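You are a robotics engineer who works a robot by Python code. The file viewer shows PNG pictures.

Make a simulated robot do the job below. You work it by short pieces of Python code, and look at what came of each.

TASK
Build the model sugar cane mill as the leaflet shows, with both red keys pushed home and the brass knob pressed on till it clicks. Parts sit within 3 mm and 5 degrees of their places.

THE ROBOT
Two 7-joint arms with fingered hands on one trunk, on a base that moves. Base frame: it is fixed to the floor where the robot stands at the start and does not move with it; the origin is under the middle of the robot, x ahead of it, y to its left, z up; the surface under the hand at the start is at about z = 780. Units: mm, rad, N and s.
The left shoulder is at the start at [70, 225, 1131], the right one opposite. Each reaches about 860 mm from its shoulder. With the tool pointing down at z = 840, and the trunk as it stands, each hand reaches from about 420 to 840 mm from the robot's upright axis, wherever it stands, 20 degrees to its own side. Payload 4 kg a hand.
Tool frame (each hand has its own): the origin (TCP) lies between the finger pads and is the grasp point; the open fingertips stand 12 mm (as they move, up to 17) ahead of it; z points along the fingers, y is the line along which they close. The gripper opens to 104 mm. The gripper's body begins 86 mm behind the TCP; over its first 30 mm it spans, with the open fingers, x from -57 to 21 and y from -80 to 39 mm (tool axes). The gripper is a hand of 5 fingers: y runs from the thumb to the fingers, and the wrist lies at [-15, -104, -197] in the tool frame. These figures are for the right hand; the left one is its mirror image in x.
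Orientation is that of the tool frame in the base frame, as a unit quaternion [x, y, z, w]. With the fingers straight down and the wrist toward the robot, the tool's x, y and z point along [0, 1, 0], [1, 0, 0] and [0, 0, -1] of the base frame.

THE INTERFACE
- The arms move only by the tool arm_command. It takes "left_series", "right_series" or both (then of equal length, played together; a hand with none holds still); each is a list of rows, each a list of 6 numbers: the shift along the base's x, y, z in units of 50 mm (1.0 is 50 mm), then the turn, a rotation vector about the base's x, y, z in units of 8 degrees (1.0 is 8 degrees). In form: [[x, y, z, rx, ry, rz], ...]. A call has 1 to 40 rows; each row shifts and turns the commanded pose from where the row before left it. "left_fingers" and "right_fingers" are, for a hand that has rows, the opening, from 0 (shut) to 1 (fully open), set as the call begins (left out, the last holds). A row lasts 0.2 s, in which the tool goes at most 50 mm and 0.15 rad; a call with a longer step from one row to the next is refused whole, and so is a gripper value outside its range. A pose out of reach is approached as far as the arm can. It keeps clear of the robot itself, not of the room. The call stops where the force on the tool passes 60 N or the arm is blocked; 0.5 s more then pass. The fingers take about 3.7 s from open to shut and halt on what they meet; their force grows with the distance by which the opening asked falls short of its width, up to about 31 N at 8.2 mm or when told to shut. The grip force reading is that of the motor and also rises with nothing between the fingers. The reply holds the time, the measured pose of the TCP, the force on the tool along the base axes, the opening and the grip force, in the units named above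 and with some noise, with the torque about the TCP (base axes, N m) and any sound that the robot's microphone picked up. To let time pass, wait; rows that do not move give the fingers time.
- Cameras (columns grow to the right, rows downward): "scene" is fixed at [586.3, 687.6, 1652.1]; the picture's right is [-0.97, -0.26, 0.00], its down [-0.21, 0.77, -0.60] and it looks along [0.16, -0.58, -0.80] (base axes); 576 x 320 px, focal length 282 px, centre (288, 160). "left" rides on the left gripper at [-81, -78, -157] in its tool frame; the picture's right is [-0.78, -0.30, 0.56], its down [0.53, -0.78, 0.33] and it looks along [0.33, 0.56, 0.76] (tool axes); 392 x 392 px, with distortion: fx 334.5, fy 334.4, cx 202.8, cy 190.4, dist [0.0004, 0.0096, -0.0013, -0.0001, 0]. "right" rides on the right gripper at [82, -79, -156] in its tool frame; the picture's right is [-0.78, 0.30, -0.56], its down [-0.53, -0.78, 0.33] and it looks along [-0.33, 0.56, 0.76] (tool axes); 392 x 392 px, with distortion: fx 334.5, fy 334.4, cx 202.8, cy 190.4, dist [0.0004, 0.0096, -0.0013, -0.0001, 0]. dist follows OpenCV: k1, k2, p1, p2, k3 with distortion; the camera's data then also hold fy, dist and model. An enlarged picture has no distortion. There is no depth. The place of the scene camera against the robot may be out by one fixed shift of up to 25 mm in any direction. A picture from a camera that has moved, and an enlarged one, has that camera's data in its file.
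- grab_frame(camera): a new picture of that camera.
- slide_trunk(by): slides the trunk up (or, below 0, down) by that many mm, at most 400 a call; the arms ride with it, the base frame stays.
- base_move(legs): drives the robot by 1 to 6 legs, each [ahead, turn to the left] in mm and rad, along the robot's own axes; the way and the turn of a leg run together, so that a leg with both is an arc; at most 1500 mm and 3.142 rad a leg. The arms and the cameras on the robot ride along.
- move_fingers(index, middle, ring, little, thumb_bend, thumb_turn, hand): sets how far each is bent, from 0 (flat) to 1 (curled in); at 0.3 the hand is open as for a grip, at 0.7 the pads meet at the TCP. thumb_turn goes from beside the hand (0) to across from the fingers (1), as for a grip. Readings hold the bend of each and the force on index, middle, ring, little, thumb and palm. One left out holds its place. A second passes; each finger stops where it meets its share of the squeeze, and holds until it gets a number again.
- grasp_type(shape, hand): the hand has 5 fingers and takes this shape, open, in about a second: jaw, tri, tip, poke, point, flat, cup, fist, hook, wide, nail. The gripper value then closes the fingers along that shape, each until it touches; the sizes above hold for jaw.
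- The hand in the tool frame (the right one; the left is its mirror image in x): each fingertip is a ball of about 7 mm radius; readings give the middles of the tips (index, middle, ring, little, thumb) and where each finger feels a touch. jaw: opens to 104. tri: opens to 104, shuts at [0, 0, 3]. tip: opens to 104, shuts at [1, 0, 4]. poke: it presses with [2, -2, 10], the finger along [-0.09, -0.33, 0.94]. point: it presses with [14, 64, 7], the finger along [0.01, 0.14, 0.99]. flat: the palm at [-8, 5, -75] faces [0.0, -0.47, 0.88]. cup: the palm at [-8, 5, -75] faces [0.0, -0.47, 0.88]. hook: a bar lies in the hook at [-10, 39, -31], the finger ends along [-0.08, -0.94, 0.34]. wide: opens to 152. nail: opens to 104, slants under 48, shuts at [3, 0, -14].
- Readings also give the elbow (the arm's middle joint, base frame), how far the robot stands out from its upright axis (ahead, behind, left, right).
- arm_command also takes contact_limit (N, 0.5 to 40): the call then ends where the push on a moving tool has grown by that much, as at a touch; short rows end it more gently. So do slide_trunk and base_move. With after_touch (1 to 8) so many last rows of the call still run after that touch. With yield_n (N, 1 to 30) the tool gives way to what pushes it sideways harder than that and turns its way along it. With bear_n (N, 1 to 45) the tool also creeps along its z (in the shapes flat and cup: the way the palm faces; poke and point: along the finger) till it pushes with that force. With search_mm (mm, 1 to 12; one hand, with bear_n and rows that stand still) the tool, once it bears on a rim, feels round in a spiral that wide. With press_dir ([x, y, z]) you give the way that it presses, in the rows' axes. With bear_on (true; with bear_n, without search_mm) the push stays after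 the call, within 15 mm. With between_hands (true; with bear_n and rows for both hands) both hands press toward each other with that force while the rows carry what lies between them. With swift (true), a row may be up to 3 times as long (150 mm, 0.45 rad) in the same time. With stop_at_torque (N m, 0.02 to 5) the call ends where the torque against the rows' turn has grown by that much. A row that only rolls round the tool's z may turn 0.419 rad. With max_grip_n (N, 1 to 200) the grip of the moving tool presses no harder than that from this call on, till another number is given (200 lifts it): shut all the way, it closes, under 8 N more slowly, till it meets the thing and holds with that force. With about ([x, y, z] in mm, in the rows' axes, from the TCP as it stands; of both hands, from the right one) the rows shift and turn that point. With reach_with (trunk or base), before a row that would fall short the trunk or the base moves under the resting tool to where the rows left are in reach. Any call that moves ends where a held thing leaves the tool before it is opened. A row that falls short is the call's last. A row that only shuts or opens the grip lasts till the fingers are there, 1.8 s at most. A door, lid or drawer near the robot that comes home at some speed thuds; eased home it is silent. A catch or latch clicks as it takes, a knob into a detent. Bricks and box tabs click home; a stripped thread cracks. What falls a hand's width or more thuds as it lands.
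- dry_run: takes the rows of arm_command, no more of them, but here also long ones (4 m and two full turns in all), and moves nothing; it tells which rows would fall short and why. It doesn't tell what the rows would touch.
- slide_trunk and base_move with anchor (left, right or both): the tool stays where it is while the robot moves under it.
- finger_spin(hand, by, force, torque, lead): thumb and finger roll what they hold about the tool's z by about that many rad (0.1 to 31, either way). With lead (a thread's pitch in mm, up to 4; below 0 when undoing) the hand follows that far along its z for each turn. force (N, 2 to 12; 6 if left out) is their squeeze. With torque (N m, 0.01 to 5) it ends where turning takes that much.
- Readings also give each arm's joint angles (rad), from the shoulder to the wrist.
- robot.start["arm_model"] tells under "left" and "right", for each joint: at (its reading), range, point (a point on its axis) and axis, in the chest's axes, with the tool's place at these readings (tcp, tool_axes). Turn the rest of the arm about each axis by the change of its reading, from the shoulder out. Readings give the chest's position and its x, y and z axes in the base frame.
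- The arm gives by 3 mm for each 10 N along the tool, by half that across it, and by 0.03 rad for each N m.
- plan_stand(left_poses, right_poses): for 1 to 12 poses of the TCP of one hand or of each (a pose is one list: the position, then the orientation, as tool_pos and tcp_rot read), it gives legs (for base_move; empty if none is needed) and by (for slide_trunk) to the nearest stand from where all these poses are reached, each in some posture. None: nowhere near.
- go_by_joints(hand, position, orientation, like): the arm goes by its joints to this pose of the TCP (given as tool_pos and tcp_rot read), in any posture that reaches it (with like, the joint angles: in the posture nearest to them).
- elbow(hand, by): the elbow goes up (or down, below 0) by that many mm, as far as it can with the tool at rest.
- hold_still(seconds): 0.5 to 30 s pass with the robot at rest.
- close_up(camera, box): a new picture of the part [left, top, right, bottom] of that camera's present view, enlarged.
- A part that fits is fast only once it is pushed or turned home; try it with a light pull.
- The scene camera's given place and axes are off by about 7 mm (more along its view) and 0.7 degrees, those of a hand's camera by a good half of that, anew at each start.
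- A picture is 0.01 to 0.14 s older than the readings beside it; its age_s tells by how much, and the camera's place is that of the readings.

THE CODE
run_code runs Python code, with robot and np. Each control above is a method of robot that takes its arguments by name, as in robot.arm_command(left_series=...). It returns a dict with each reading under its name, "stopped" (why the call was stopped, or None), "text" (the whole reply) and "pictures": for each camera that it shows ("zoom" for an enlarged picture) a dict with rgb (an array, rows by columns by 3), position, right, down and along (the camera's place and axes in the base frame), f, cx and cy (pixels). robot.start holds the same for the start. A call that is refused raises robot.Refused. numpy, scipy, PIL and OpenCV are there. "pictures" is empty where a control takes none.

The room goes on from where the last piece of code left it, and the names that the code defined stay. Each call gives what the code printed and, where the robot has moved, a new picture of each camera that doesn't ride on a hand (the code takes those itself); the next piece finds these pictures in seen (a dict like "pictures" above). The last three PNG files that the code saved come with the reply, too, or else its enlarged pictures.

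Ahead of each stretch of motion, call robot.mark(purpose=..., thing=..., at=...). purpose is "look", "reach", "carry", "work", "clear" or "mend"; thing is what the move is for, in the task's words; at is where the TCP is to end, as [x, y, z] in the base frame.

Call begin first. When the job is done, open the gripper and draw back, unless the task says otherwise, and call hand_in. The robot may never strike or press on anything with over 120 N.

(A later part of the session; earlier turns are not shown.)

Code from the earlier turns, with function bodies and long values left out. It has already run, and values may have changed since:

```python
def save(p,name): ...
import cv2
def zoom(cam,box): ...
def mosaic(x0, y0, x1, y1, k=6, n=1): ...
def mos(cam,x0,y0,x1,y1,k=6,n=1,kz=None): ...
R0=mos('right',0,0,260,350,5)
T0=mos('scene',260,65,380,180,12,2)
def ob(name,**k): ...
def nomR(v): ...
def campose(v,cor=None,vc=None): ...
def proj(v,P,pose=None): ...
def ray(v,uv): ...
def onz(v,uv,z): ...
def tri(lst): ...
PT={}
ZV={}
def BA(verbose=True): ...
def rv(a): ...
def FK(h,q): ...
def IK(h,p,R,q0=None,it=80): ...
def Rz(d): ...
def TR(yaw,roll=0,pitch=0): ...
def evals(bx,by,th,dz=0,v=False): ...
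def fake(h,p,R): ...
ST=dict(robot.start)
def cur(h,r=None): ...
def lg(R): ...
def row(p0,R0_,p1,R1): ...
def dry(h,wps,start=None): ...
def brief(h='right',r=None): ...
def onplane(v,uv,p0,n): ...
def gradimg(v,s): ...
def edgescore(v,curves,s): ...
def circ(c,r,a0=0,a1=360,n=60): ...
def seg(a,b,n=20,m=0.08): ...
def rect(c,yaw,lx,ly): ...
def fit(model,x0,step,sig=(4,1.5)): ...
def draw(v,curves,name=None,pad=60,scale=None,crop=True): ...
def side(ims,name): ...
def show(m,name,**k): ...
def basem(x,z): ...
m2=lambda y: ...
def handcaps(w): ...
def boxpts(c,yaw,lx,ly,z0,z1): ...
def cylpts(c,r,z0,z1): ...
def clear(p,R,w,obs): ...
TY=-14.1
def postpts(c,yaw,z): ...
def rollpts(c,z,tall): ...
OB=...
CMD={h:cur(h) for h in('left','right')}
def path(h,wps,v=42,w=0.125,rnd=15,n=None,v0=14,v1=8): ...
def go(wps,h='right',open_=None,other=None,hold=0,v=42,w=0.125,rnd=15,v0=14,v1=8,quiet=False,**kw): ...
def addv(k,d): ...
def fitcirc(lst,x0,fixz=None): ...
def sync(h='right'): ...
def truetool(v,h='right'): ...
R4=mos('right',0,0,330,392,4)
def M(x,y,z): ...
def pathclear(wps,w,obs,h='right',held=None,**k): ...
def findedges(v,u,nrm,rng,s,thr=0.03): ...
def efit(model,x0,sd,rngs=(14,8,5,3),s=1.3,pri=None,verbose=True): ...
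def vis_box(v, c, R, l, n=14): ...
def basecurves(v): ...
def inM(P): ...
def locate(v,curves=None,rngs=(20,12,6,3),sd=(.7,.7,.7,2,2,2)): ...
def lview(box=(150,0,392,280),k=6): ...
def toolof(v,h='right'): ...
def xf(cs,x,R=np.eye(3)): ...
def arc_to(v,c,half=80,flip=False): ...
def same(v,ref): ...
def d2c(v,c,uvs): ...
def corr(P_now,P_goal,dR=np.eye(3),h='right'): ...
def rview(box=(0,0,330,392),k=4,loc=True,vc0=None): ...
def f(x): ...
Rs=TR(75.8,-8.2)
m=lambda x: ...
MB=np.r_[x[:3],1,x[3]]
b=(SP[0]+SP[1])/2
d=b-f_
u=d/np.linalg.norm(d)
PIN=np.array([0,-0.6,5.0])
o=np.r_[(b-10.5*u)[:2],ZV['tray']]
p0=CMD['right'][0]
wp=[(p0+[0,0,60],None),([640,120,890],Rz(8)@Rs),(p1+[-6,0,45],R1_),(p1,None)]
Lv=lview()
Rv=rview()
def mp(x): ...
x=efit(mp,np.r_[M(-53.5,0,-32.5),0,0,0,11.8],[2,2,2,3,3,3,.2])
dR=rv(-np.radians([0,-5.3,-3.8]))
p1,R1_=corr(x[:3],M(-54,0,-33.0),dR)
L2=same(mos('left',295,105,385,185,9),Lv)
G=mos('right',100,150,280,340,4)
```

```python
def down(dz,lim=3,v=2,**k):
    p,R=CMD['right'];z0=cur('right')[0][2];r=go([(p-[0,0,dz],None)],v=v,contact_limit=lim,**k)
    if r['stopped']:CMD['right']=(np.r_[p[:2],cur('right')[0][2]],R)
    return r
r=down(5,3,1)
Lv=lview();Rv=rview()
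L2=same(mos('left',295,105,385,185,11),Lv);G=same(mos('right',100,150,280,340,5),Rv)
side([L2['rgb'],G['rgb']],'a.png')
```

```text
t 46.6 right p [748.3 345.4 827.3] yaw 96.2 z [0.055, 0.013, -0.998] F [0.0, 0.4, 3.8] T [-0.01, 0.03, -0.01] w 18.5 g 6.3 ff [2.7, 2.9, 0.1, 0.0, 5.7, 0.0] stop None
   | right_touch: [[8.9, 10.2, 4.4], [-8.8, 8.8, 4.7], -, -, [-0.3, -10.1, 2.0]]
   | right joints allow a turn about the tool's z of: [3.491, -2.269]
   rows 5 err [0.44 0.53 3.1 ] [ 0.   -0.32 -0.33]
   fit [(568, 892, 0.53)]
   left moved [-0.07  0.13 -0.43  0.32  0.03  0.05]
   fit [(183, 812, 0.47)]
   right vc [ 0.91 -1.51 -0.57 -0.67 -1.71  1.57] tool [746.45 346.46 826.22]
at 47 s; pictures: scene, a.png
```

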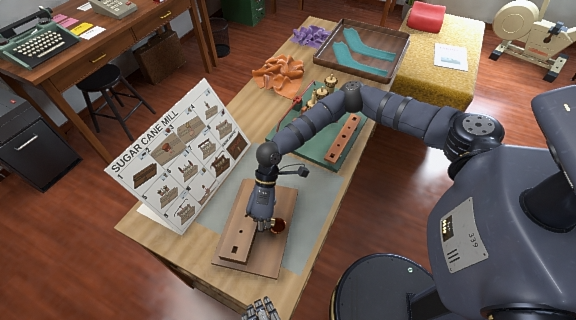

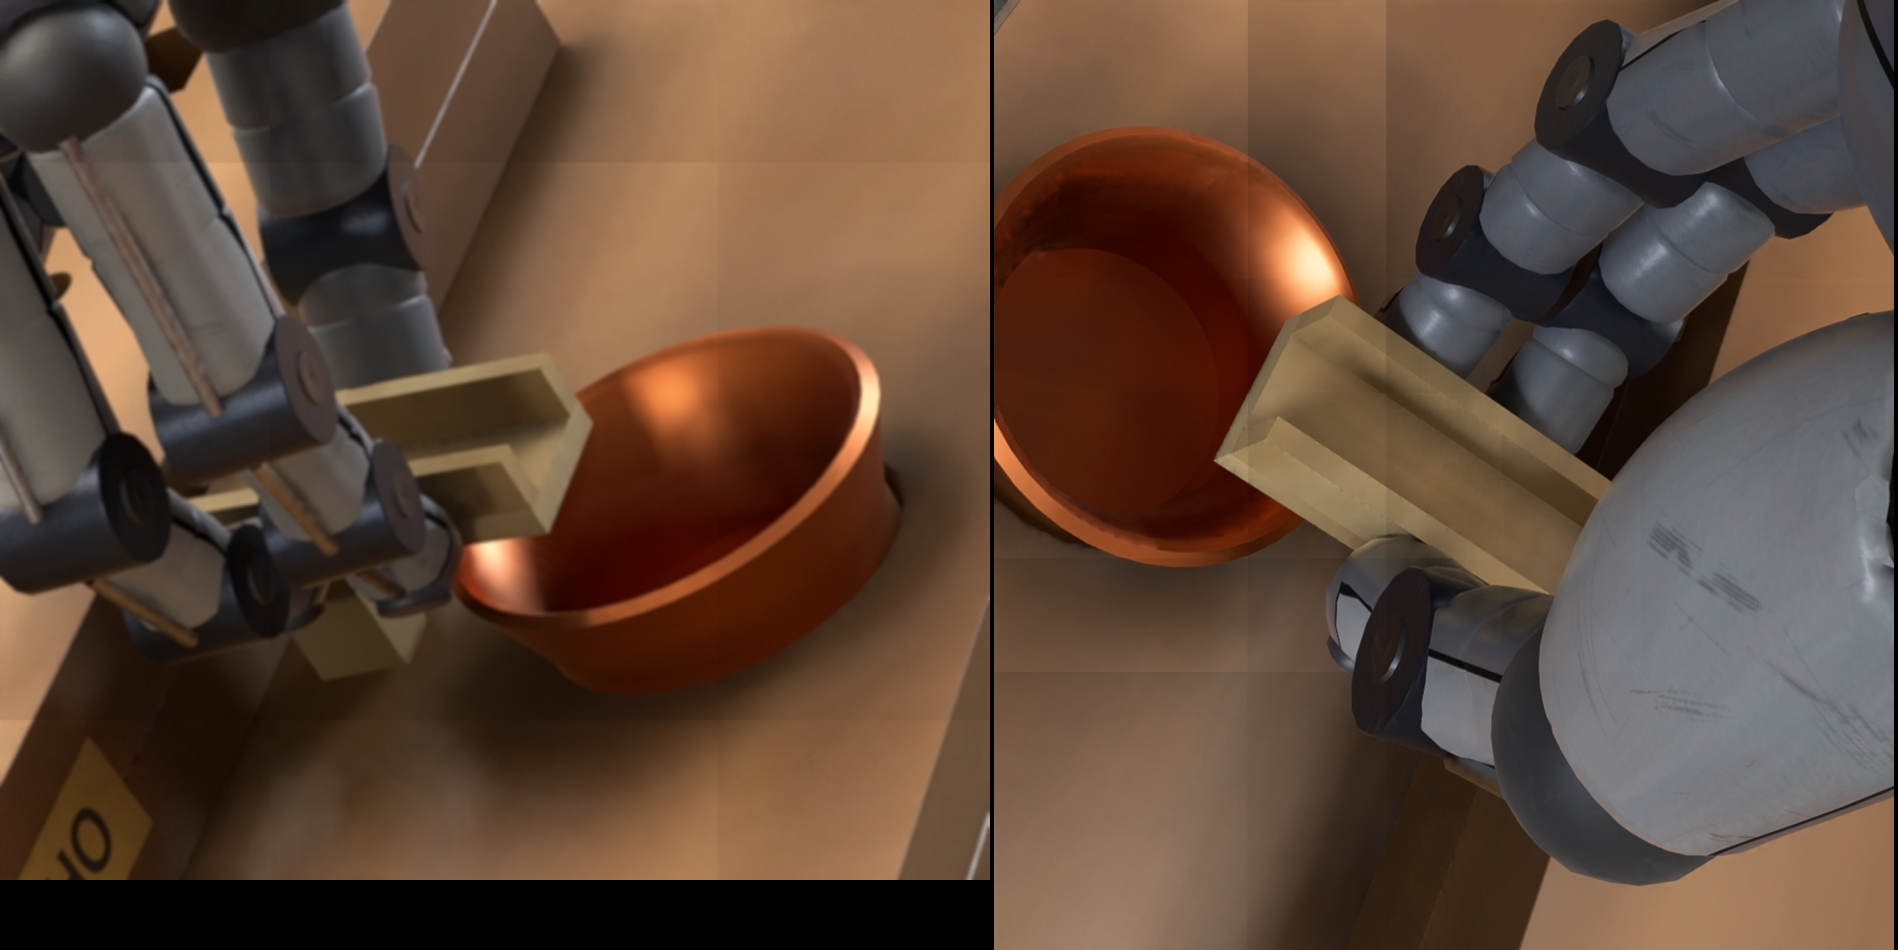

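```python
for n,a,b_ in [('top+',(506,462),(345,295)),('top-',(546,352),(266,440)),('bot-',(593,425),(220,460))]:
    P=tri([(L2,a),(G,b_)]);print(n,inM(P))
zt=ZV['tray']
def cylsil(v,c,ax,r,z0,z1,n=20):
    e=campose(v)[0]-c;e=e-ax*(e@ax);D=np.linalg.norm(e);e/=D;t=np.cross(ax,e);s=r/D
    return [seg(c+ax*z0+r*(e*s+k*t*np.sqrt(1-s*s)),c+ax*z1+r*(e*s+k*t*np.sqrt(1-s*s)),n) for k in(-1,1)]
rB=tri([(T0,(752,257)),(R0,(753,624))]);rC=tri([(T0,(863,112)),(R0,(994,882))]);rA=PT['rA'];ez=np.array([0,0,1.])
print(rA,rB,rC)
def mr(x,vs):return [(v,[circ(x[:3],x[3])]+cylsil(v,x[:3],ez,x[4],-70,-30)+cylsil(v,x[:3],ez,x[5],0,x[6])) for v in vs]
xa=efit(lambda x:mr(x,(R0,T0,R4)),np.r_[rA[:2],884,20,21,8,40],[2,2,2,1,1,1,.01]);print(xa)
xb=efit(lambda x:mr(x,(R0,T0,R4)),np.r_[rB[:2],884,20,21,5,18],[2,2,2,1,1,1,.01]);print(xb)
xc=efit(lambda x:mr(x,(R0,T0)),np.r_[rC[:2],884,20,21,5,18],[2,2,2,1,1,1,.01]);print(xc)
for uv in[(1166,163),(1195,223),(1228,223)]:print(onz(R4,uv,941)-np.r_[xa[:2],0])
def crop(v,c,rad,name=None,size=800):
    u=proj(v,c);x0,y0=(u-rad).astype(int).clip(0);w=dict(v);sc=size/(2*rad)
    for k in list(w):
        if isinstance(k,tuple):del w[k]
    w.update(rgb=cv2.resize(v['rgb'][y0:y0+2*rad,x0:x0+2*rad],None,fx=sc,fy=sc,interpolation=cv2.INTER_CUBIC),f=v['f']*sc,cx=(v['cx']-x0)*sc,cy=(v['cy']-y0)*sc)
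    if name:save(w,name)
    return w
def ortho(v,c,R=np.eye(3),half=40,s=8):
    # top view of the plane through c: picture up = R's x, left = R's y
    g=(np.arange(2*half*s)+.5)/s-half;P=c-g[:,None,None]*R[:,0]-g[None,:,None]*R[:,1]
    im=cv2.remap(v['rgb'],(proj(v,P)-.5).astype('float32'),None,cv2.INTER_LINEAR);cv2.drawMarker(im,(half*s,half*s),(0,255,255));return im
show(mr(xa,(R0,T0,R4)),'a.png')
side([ortho(R0,x[:3]-[0,0,4]) for x in(xa,xb,xc)],'b.png')
```

```text
top+ [-90.12   9.89  -3.93]
top- [-90.01 -10.27  -3.85]
bot- [-89.81 -10.02 -15.82]
[ 715.04 -155.17  952.82] [ 695.34 -233.03  906.93] [ 673.   -319.53  907.35]
   fit [(126, 140, 0.41), (92, 140, 0.79), (117, 140, 0.32)]
[ 715.36 -155.1   881.4    21.58   21.53    7.98   40.  ]
   fit [(127, 140, 0.19), (99, 140, 0.48), (61, 140, 1.09)]
[ 695.63 -232.78  881.37   21.55   21.53    4.93   18.  ]
   fit [(114, 140, 0.17), (112, 140, 0.47)]
[ 673.34 -320.01  881.43   21.57   21.57    4.86   18.  ]
[  6.74  -0.17 941.  ]
[ -3.23   2.03 941.  ]
[ -5.21  -6.99 941.  ]
at 47 s; pictures: a.png, b.png
```

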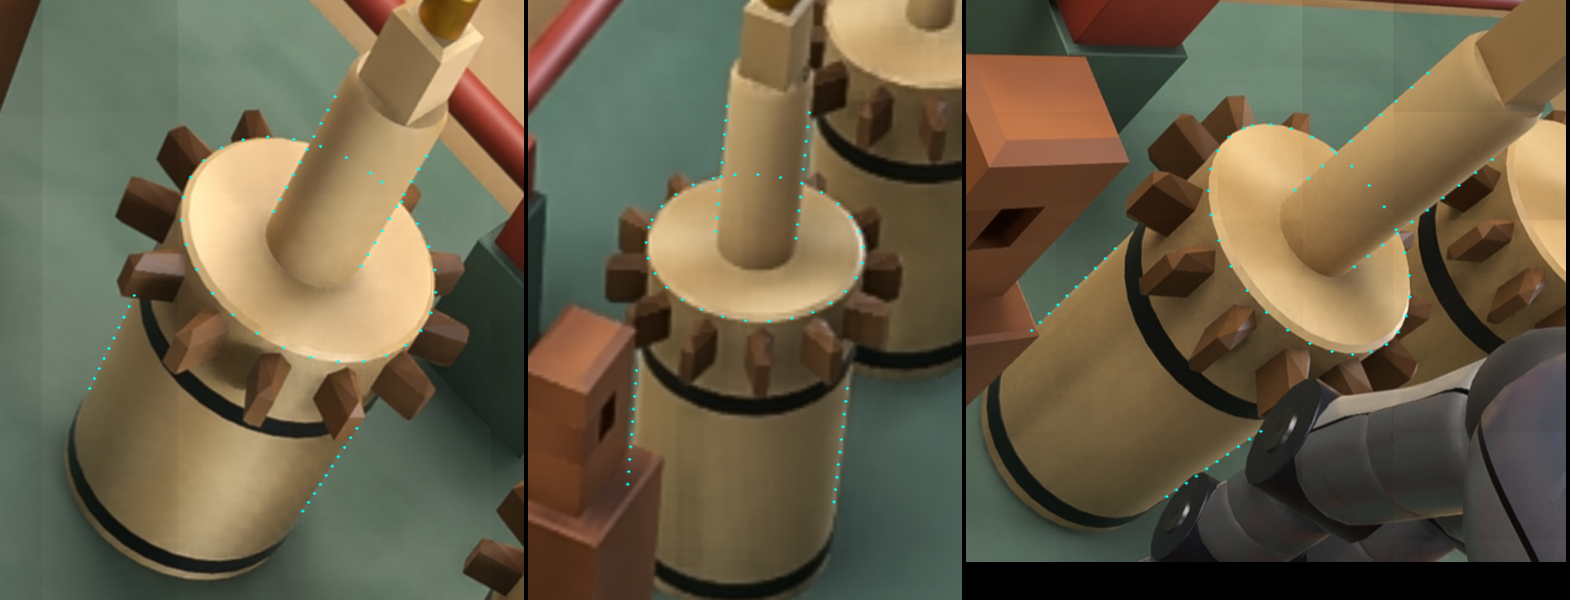

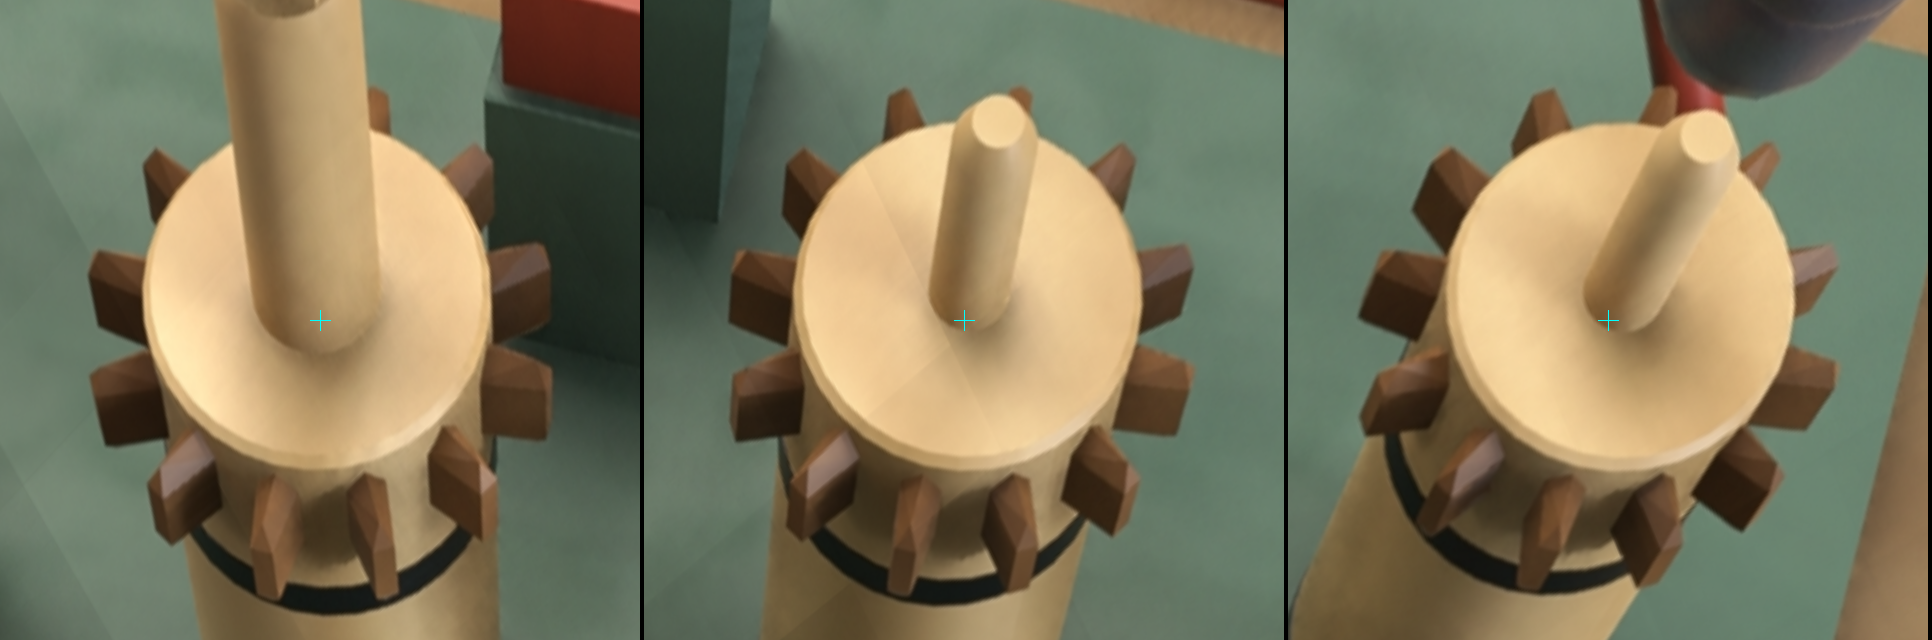

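```python
def release(w,thing,at):
    robot.mark(purpose='clear',thing=thing,at=[float(x) for x in at]);return go([(CMD['right'][0],None)],open_=w,quiet=True)
OB.update(rA=rollpts(xa,799,1),rB=rollpts(xb,799,0),rC=rollpts(xc,799,0))
P1=(PT['p1s--']+PT['p1s++'])/2;P2=P1+PT['p2s--']-PT['p1s--'];OB.update(p1=postpts(P1,TY,801),p2=postpts(P2,TY,801))
Ra=TR(-14);tg=np.r_[xa[:2],906]-Ra@PIN;p0=CMD['right'][0]
wp=[(p0+[-4,0,60],None),([700,110,975],TR(35)),(tg+[0,0,82],Ra),(tg+[0,0,0],None)]
print(pathclear(wp,34,OB,rnd=14))
release(32,'spout',p0+[0,0,60])
robot.mark(purpose='reach',thing='tall middle roller',at=[float(x) for x in tg])
r=go(wp,open_=38,rnd=14,v1=5)
Ra_v=rview(loc=False)
def traycurves(v,parts):
    cs=[]
    for x,r_,h in parts:cs+=[circ(x[:3],21.57)]+cylsil(v,x[:3],ez,21.53,-70,-30)+cylsil(v,x[:3],ez,r_,0,h)
    return cs
def postcurves(v,c,R):
    return vis_box(v,c+R@[0,0,42.25],R,[26,28,84.5],20)+vis_box(v,c+R@[0,0,99.5],R,[14,20,28],14)
Sv=mos('scene',285,70,345,125,14);side([cv2.resize(Ra_v['rgb'],None,fx=.6,fy=.6),Sv['rgb']],'a.png')
Lv=lview();save(crop(Lv,M(-70,0,-20),250,size=600),'b.png')
```

```text
{'block': 9.3, 'pot': 9.0, 'rA': 1.6}
t 52.9 right p [ 715.7 -155.5  911.1] yaw -13.8 z [0.001, -0.002, -1.0] F [0.1, 0.5, 0.1] T [0.01, 0.02, -0.02] w 36.4 g 0.1 ff [0.1, 0.0, 0.0, 0.0, 0.0, 0.1] stop None
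   | right joints allow a turn about the tool's z of: [2.967, -2.793]
   rows 22 err [-0.25 -0.25  0.1 ] [-0.09 -0.07  0.19]
   fit [(711, 892, 0.49)]
   left moved [ 0.01 -0.03  0.01 -0.13 -0.23  0.23]
at 53 s; pictures: scene, a.png, b.png
```

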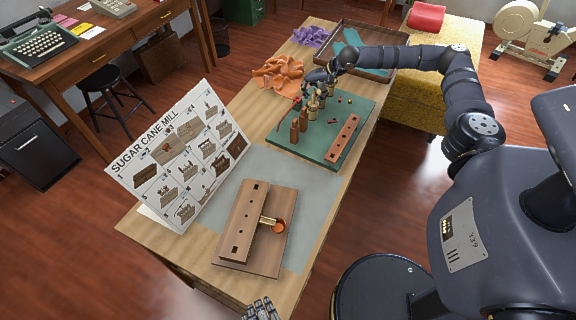

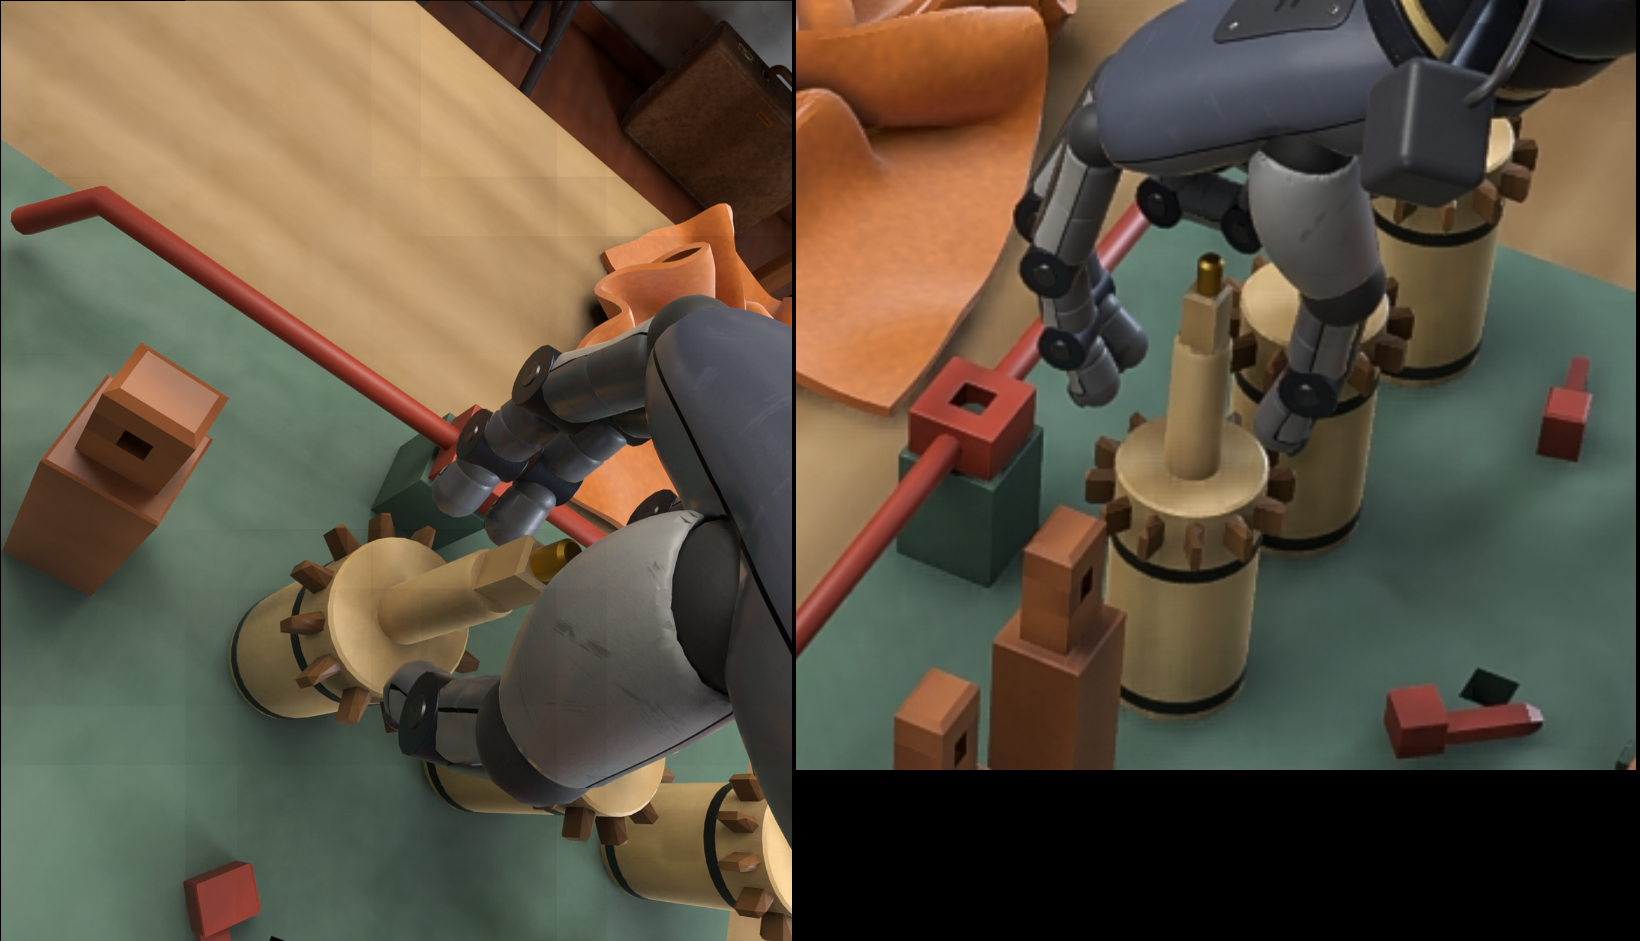

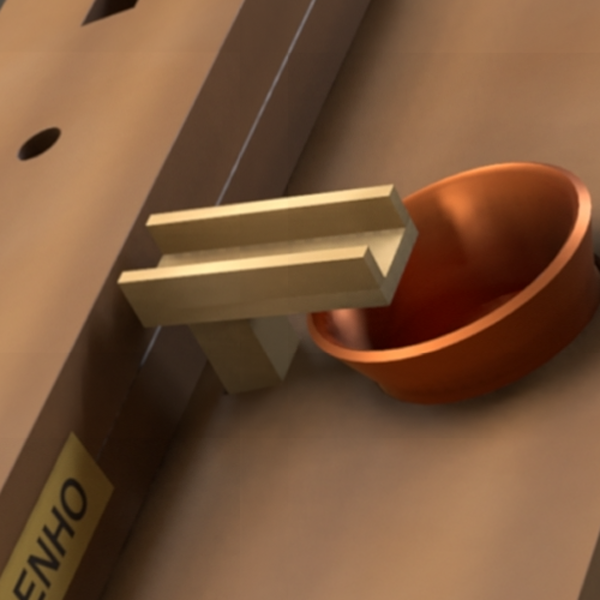

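```python
print(locate(Ra_v,traycurves(Ra_v,[(xa,8,40),(xc,4.9,18)])+postcurves(Ra_v,np.r_[P2[:2],zt],Rz(TY)),rngs=(25,15,8,4),sd=(2,2,2,3,3,3)))
pt,Rt=toolof(Ra_v);off=Rt.T@(np.r_[xa[:2],906]-pt);print(off)
e=Rt@(off-PIN);e[2]=0
tg2=tg+(e if np.linalg.norm(e)>0.9 else 0)
r=go([(tg2,None)],open_=4,max_grip_n=7,hold=3 if np.linalg.norm(e)>0.9 else 1);print(ST['right_fingertips'])
G=mos('right',80,150,280,340,4);Sv=mos('scene',295,80,335,125,16);side([G['rgb'],Sv['rgb']],'a.png')
```

```text
fit [(312, 518, 0.29)]
[-1.06 -0.14  0.04  0.1  -0.12  1.92]
[-0.28 -2.23  5.07]
t 54.2 right p [ 714.8 -154.6  911.4] yaw -14.4 z [0.001, -0.004, -1.0] F [-0.2, -0.7, -0.1] T [-0.02, 0.0, -0.01] w 8.6 g 4.9 ff [1.5, 0.1, 0.0, 0.0, 1.6, 0.1] stop None
   | right_mean force: [-0.06, 0.18, 0.0]
   | right_touch: [[6.3, 6.7, 4.8], -, -, -, [0.7, -8.1, 3.1]]
   | right joints allow a turn about the tool's z of: [2.967, -2.793]
   rows 1 err [0.51 0.53 0.4 ] [-0.25 -0.05 -0.38]
[[8.3, 11.2, 5.0], [-9.4, 11.9, 4.2], [-24.5, -7.0, -55.2], [-36.3, -8.6, -62.1], [-0.5, -14.5, 2.7]]
at 54 s; pictures: scene, a.png
```

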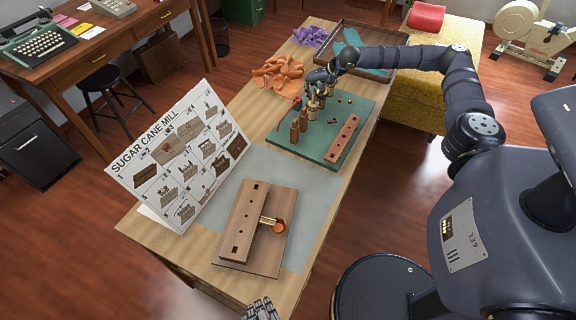

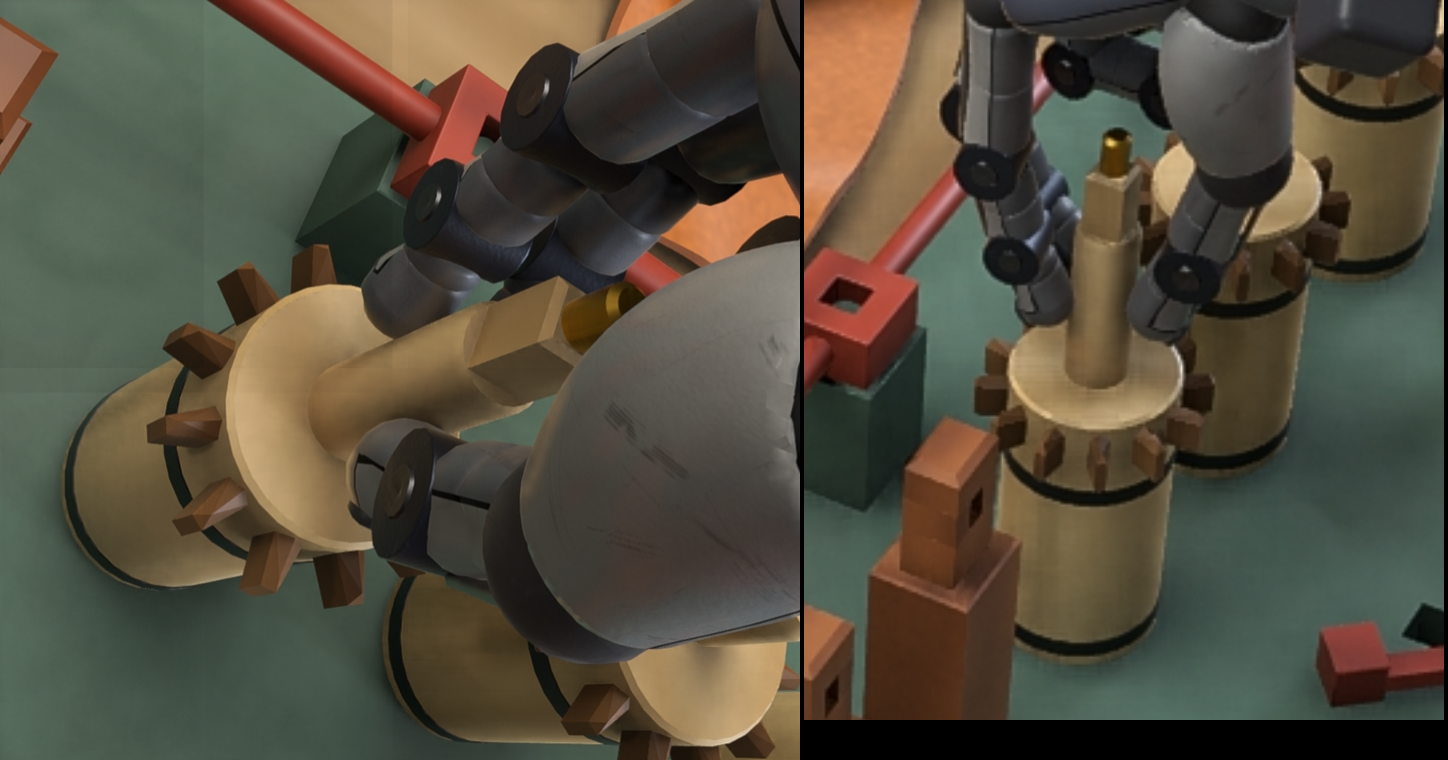

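```python
r=go([(tg2,None)],open_=0,max_grip_n=10,hold=1);print(ST['right_fingertips'])
G=mos('right',80,150,280,340,4);Sv=mos('scene',295,80,335,125,16);side([G['rgb'],Sv['rgb']],'a.png')
```

```text
t 55.1 right p [ 715.  -154.5  911.3] yaw -14.4 z [0.001, -0.002, -1.0] F [0.0, 0.0, -0.6] T [0.01, -0.01, 0.02] w 7.8 g 6.6 ff [4.9, 2.2, 0.0, 0.1, 5.9, 0.0] stop None
   | right_mean force: [-0.05, 0.11, 0.27]
   | right_touch: [[6.4, 7.9, 4.5], [-5.1, 7.8, 3.3], -, -, [-0.1, -6.4, 3.5]]
   | right joints allow a turn about the tool's z of: [2.967, -2.793]
   rows 1 err [0.71 0.63 0.3 ] [-0.09 -0.07 -0.38]
[[8.9, 10.6, 4.6], [-9.1, 11.6, 2.4], [-24.2, -6.9, -62.8], [-36.1, -7.9, -69.0], [-0.7, -12.9, 2.5]]
at 55 s; pictures: scene, a.png
```

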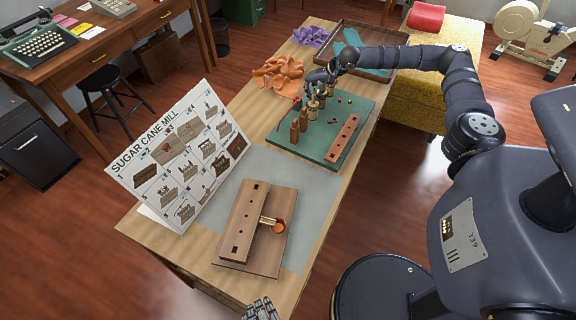

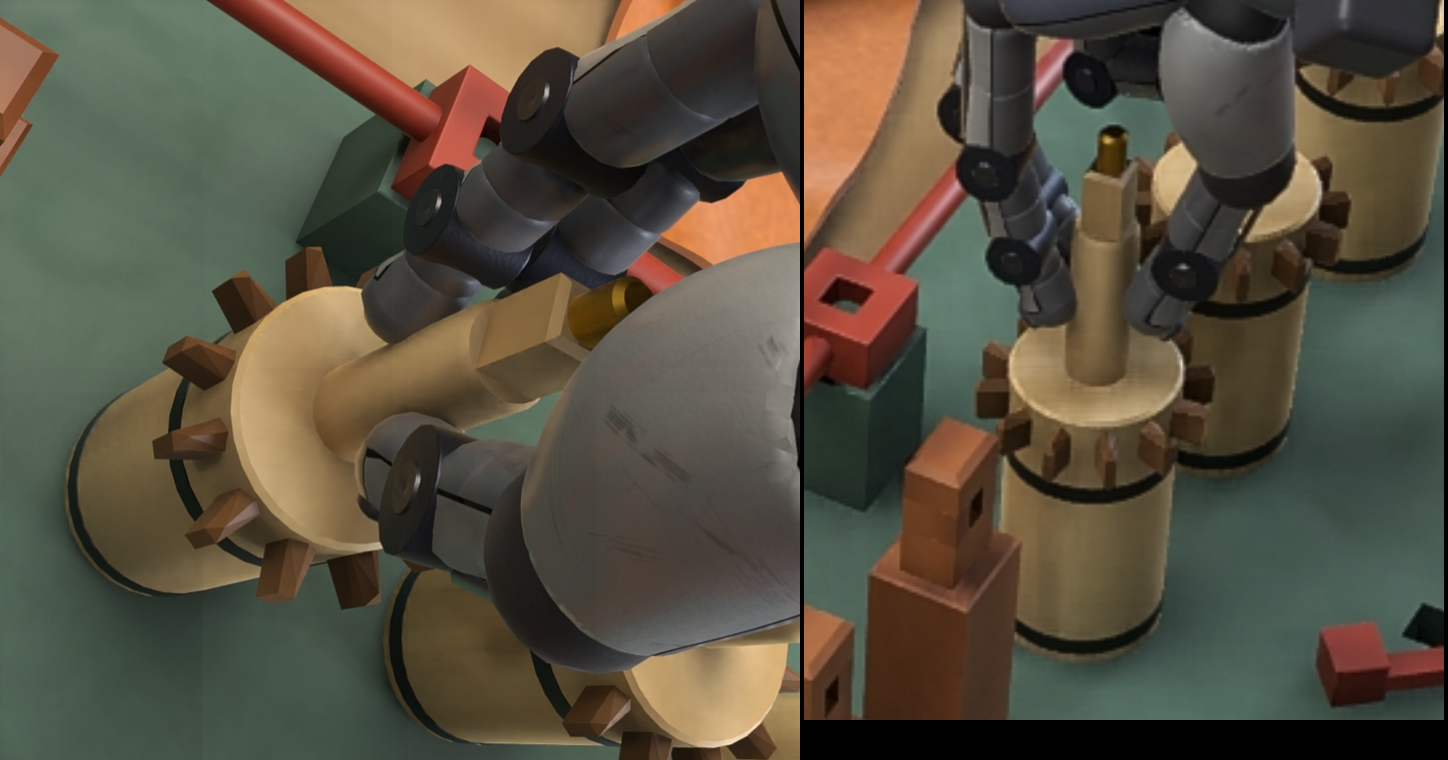

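```python
o=np.r_[xa[:2],zt];dR=Rz(43)
p1,R1_=corr(o,M(0,0,26),dR);p0=CMD['right'][0]
wp=[(p0+[0,0,62],None),([668,-85,985],TR(-8)),([680,45,990],TR(2)),(p1+[0,0,28],R1_),(p1,None)]
def heldclear(wps,pts,obs,**k):
    from scipy.spatial import cKDTree
    rows,_=path('right',wps,n=40,**k);p,R=CMD['right'];Q=(pts-p)@R;res={};T={n:cKDTree(P) for n,P in obs.items()}
    for rw in rows:
        p=p+np.array(rw[:3])*50;R=rv(np.radians(np.array(rw[3:])*8))@R
        for n in T:
            d=T[n].query(p+Q@R.T)[0].min()
            if d<25:res[n]=round(min(res.get(n,99),float(d)),1)
    return res
hp=np.vstack([OB.pop('rA'),cylpts(xa,5,zt-18,zt)]);print(pathclear(wp,10,OB),heldclear(wp,hp,OB,rnd=12))
robot.mark(purpose='carry',thing='tall middle roller',at=[float(x) for x in p1-[0,0,26]])
r=go(wp,v0=4,v1=4,rnd=12,v=36)
Lv=lview();Rv=rview()
side([crop(Lv,M(0,0,85),480)['rgb'],cv2.resize(draw(Rv,basecurves(Rv),crop=False,scale=1),None,fx=.6,fy=.6)],'a.png')
```

```text
{} {'rB': 20.5, 'p2': 18.9}
t 59.8 right p [814.1 347.8 965.7] yaw 28.6 z [0.007, 0.003, -1.0] F [-0.3, 0.2, -1.5] T [0.01, 0.03, 0.0] w 8.9 g 9.9 ff [7.6, 3.5, 0.1, 0.1, 8.0, 0.0] stop None
   | right_touch: [[6.3, 6.8, 3.5], [-4.9, 7.2, 3.3], -, -, [1.0, -7.0, 3.0]]
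   | right joints allow a turn about the tool's z of: [2.443, -1.92]
   rows 21 err [ 2.01  0.14 -0.74] [ 0.18 -0.37 -0.44]
   fit [(699, 892, 0.51)]
   left moved [-0.04 -0.06  0.08  0.01 -0.34  0.23]
   fit [(384, 812, 0.36)]
   right vc [-0.02 -0.32 -0.5  -0.54 -2.13  0.41] tool [813.85 348.3  965.55]
at 60 s; pictures: scene, a.png
```

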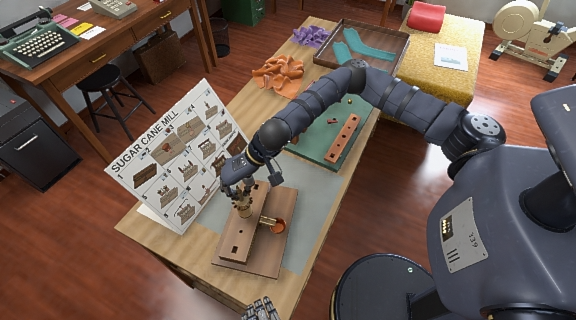

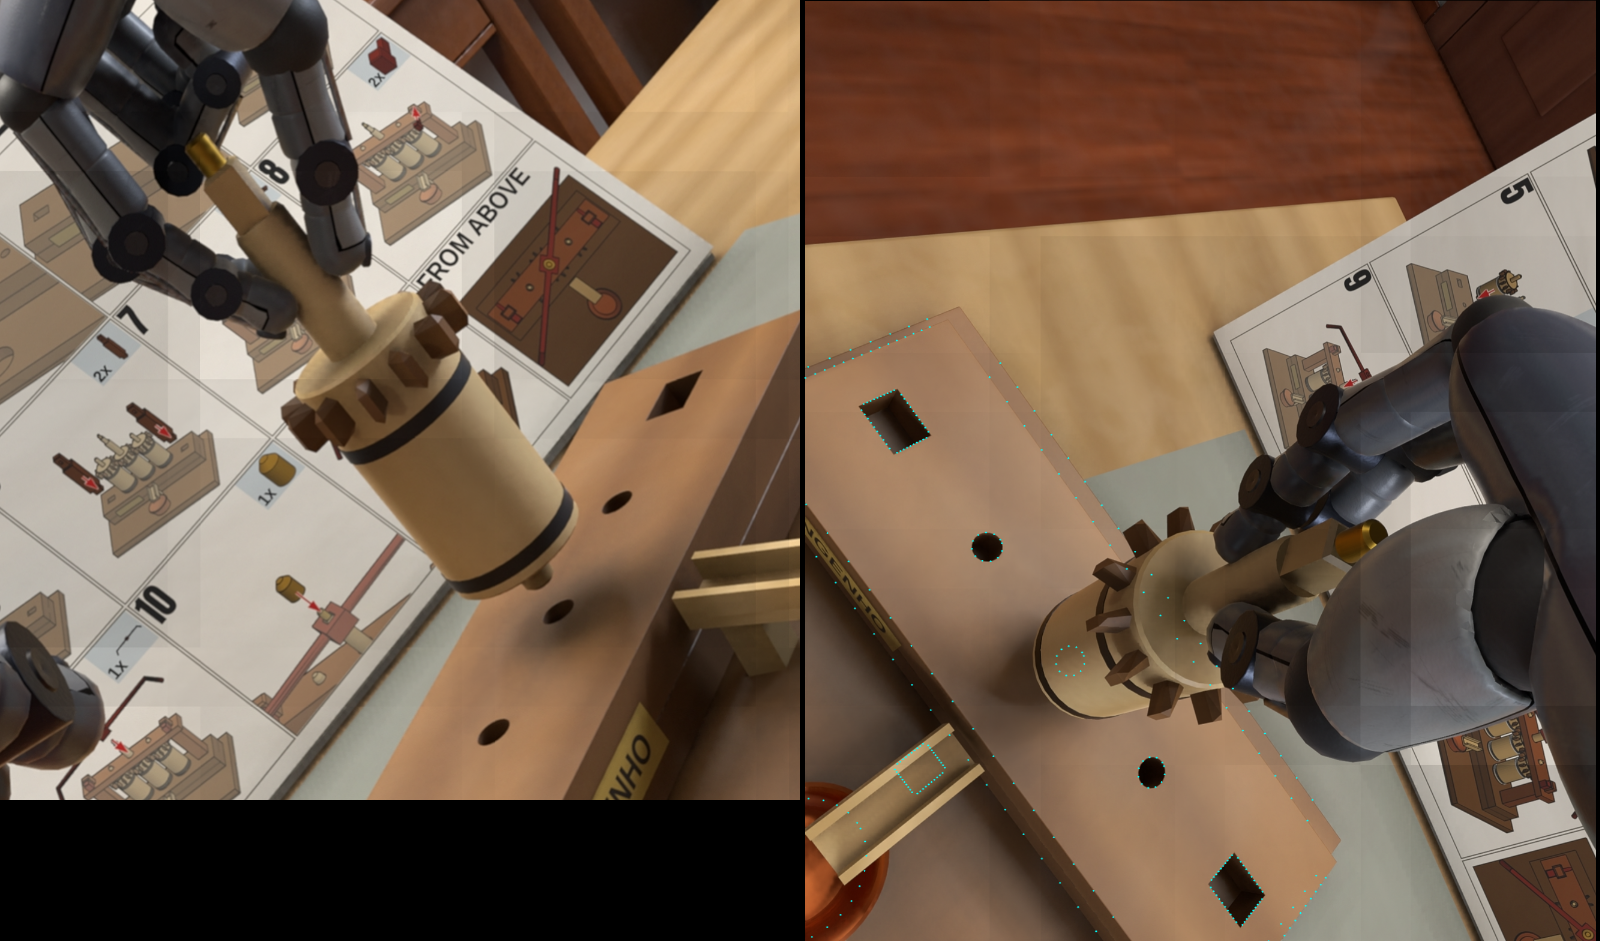

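```python
RP=np.array([3,7,56,60,21.8,29.6,1.25,66,75.5])
def rollcurves(v,c,R,tall,RP_=None,teeth=True):
    q=RP if RP_ is None else RP_;o=R.T@(campose(v)[0]-c);a=np.degrees(np.arctan2(o[1],o[0]));ax=R[:,2]
    L_=[circ([0,0,80.1],21.57)]+[circ([0,0,z],q[4],a-70,a+70,30) for z in q[:4]]
    if teeth:
        k0=int(np.round(v.setdefault('ta%d'%round(c[1]/40),a)/30))
        for k in range(k0-3,k0+4):
            Rk=Rz(30*k)
            for s in(-1,1):L_.append(seg(Rk@[q[5],s*q[6],q[7]],Rk@[q[5],s*q[6],q[8]],8))
    return [c+p@R.T for p in L_]+cylsil(v,c,ax,21.53,10,52)+cylsil(v,c,ax,8 if tall else 4.9,82,122 if tall else 99)
def Rof(x): return rv(np.radians([x[3],x[4],0]))@Rz(x[5])
mm=lambda y:[(v,rollcurves(v,np.r_[xa[:2],zt],Rz(y[9]),1,y[:9])) for v in(R0,R4,Ra_v)]
y=efit(mm,np.r_[RP,-14.1],[2,2,2,2,.3,.5,.4,.01,.01,1],rngs=(8,5,3,3));print(y);RP=y[:9];show(mm(y),'a.png',pad=20)
def fitroll(c0,yaw,tall,vs,name='b.png'):
    m0=lambda x:[(v,rollcurves(v,x[:3],Rof(x),tall,teeth=False)) for v in vs]
    x=efit(m0,np.r_[c0,0,0,yaw],[3,3,3,3,3,.01],rngs=(25,15,8,5,3))
    m1=lambda x:[(v,rollcurves(v,x[:3],Rof(x),tall)) for v in vs]
    ys=np.arange(-14,14.1,.5);sc=[sum(edgescore(v,c[5:19],1.3) for v,c in m1(x+[0,0,0,0,0,d])) for d in ys];x[5]+=ys[np.argmax(sc)]
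    x=efit(m1,x,[3,3,3,3,3,3],rngs=(4,3));show(m1(x),name,pad=20)
    print('roller',inM(x[:3]),'tilt',x[3:5],'yaw in mill',round(x[5]-MB[2],1),'tip',inM(x[:3]-18*Rof(x)[:,2]));return x
x=fitroll(M(0,0,25),32.8,1,(Lv,Rv))
```

```text
fit [(300, 372, 0.3), (282, 372, 0.28), (258, 372, 0.38)]
[  3.09   8.26  55.13  60.36  21.79  29.6    1.42  66.    75.5  -14.34]
   fit [(203, 260, 0.48), (163, 260, 0.42)]
   fit [(272, 372, 0.51), (239, 372, 0.39)]
roller [-0.97 -0.67 25.67] tilt [-0.83  1.09] yaw in mill 29.0 tip [-1.32 -0.92  7.68]
at 60 s; pictures: a.png, b.png
```

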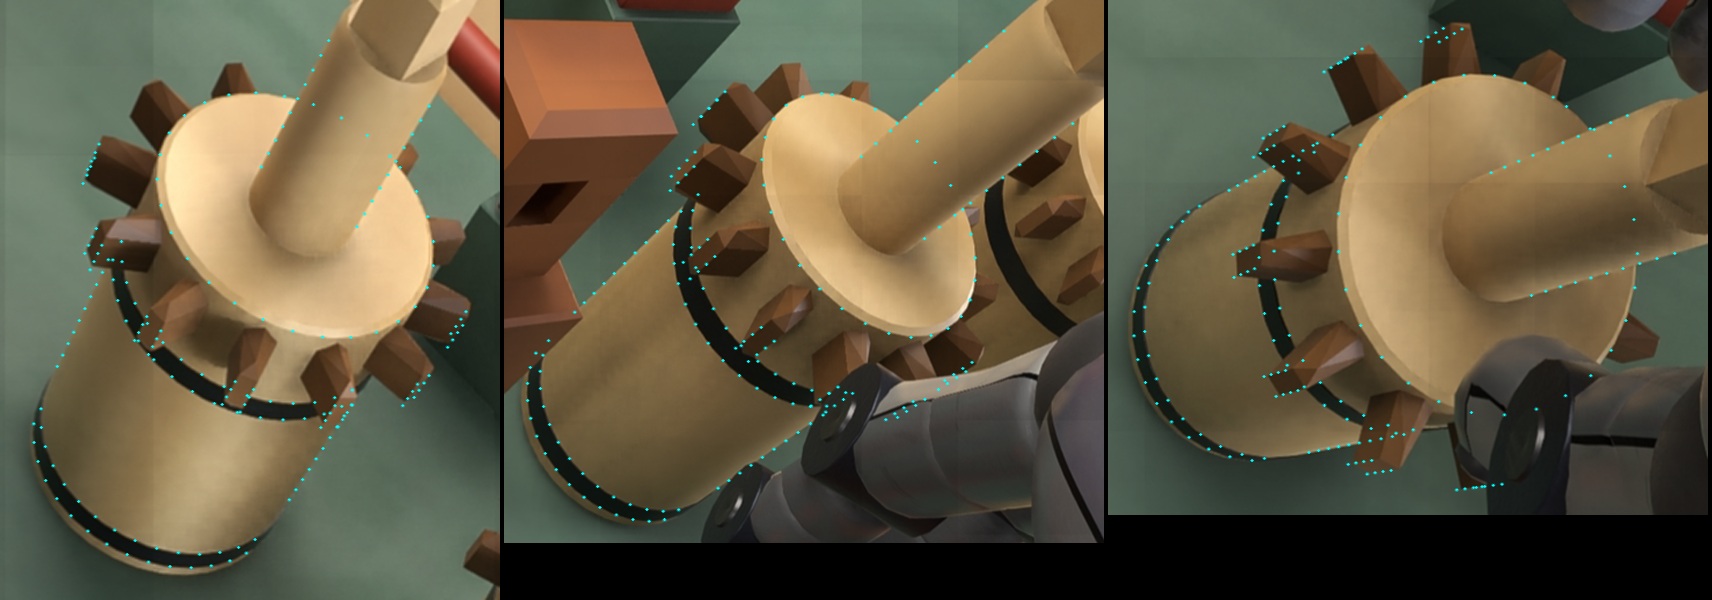

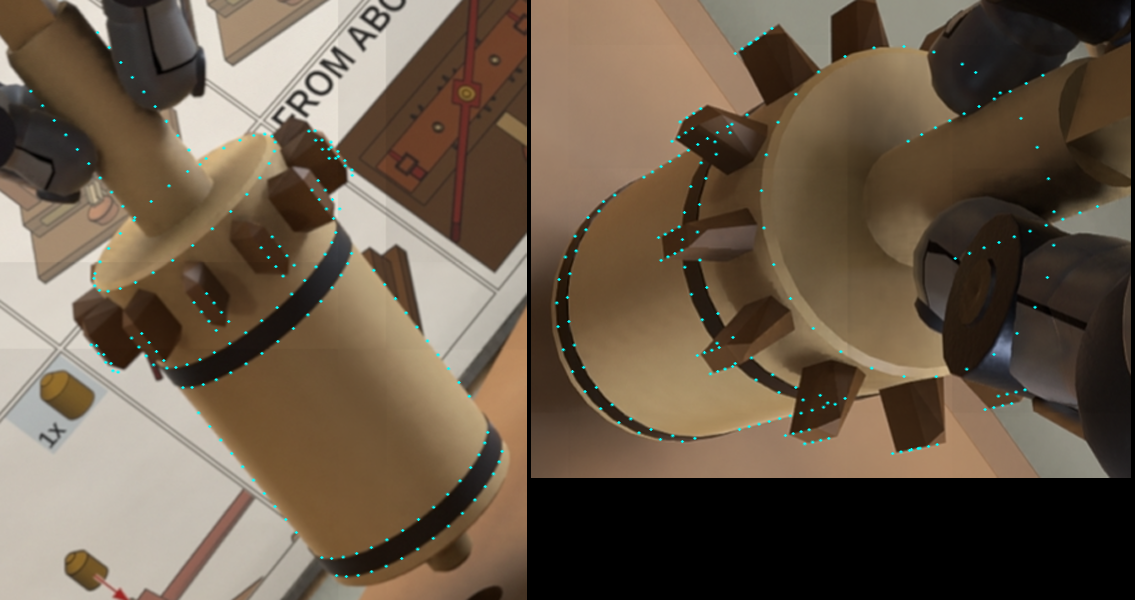

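```python
RP[7]=68;RP[8]=76;RP[6]=1.3
def insert(P,Rn,Pg,Rg,dz,lim=4,v=4):
    p1,R1_=corr(P,Pg,Rg@Rn.T)
    r=go([(p1,R1_),(p1-[0,0,dz],None)],v=v,w=.04,rnd=.7,v1=2,contact_limit=lim)
    if r['stopped']:CMD['right']=(np.r_[p1[:2],cur('right')[0][2]],R1_)
    print('   sunk',round(p1[2]-cur('right')[0][2],1),'of',dz);return r
r=insert(x[:3],Rof(x),M(0,0,21),Rz(MB[2]+30),22.5)
Lv=lview();Rv=rview();x=fitroll(M(0,0,0),32.8,1,(Lv,Rv))
```

```text
t 61.3 right p [812.3 345.9 953.1] yaw 29.3 z [0.016, 0.016, -1.0] F [0.0, 0.2, -0.9] T [0.0, 0.0, -0.01] w 8.9 g 9.9 ff [7.7, 3.8, 0.0, 0.0, 8.1, 0.1] stop stopped in row 5 (right hand): the force on the tool changed by as much as was asked; the commanded pose now lies on the row's line, as far along as the tool got
   | right_touch: [[6.0, 7.5, 3.1], [-5.3, 7.1, 2.9], -, -, [0.3, -7.9, 3.7]]
   | right joints allow a turn about the tool's z of: [2.618, -2.094]
   | stopped in row 5 (right hand): the force on the tool changed by as much as was asked; the commanded pose now lies on the row's line, as far along as the tool got
   rows 7 err [ 1.35 -0.85 13.86] [ 0.08  0.16 -0.63]
   sunk 8.6 of 22.5
   fit [(682, 892, 0.5)]
   left moved [ 0.08  0.12 -0.03 -0.43  0.39 -0.34]
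   fit [(383, 812, 0.31)]
   right vc [-1.03 -1.07 -0.2  -0.45 -0.67  0.43] tool [812.16 347.45 953.65]
   fit [(71, 260, 0.83), (79, 260, 0.99)]
   fit [(89, 372, 0.91), (101, 372, 1.09)]
roller [-1.21 -1.26  5.61] tilt [-0.59  0.14] yaw in mill 41.1 tip [ -1.26  -1.44 -12.39]
at 61 s; pictures: scene, b.png
```

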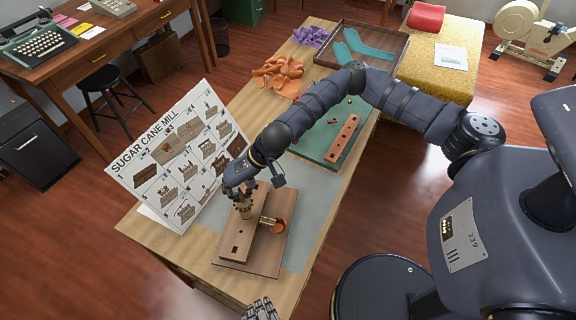

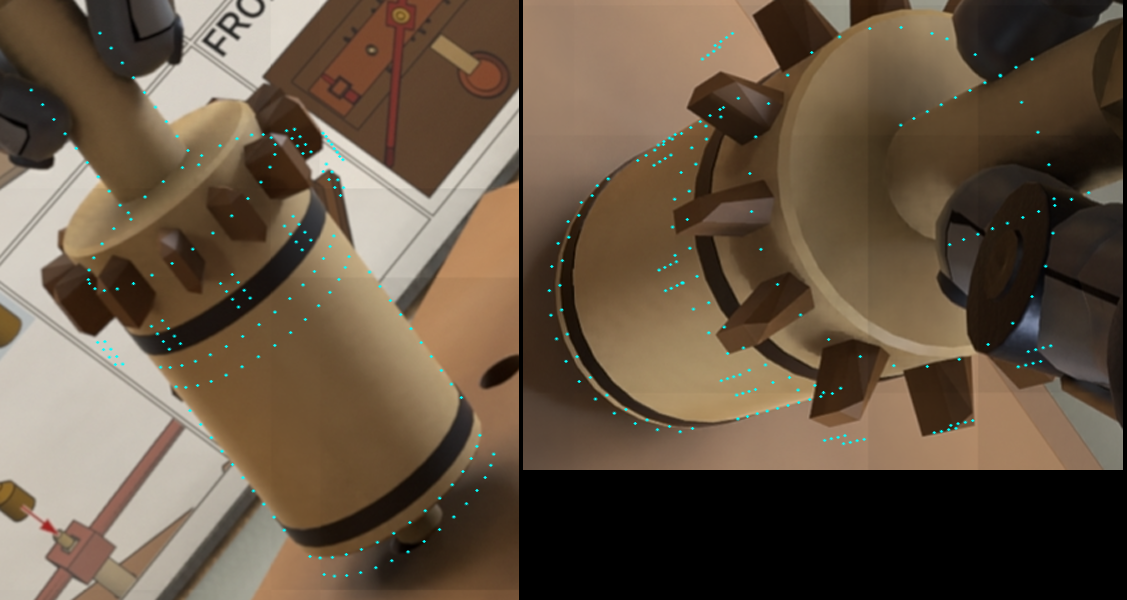

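```python
x=fitroll(M(0,0,13.7),32.8,1,(Lv,Rv))
Z=same(mos('left',255,115,315,175,12),Lv);draw(Z,[circ(M(0,0,0),5.45),circ(x[:3]-[0,0,13],4.9)],'a.png',crop=False,scale=1)
```

```text
fit [(212, 260, 0.41), (159, 260, 0.41)]
   fit [(294, 372, 0.54), (252, 372, 0.42)]
roller [-2.02 -0.71 14.05] tilt [-0.39  0.67] yaw in mill 30.4 tip [-2.24 -0.82 -3.95]
at 61 s; pictures: b.png, a.png
```

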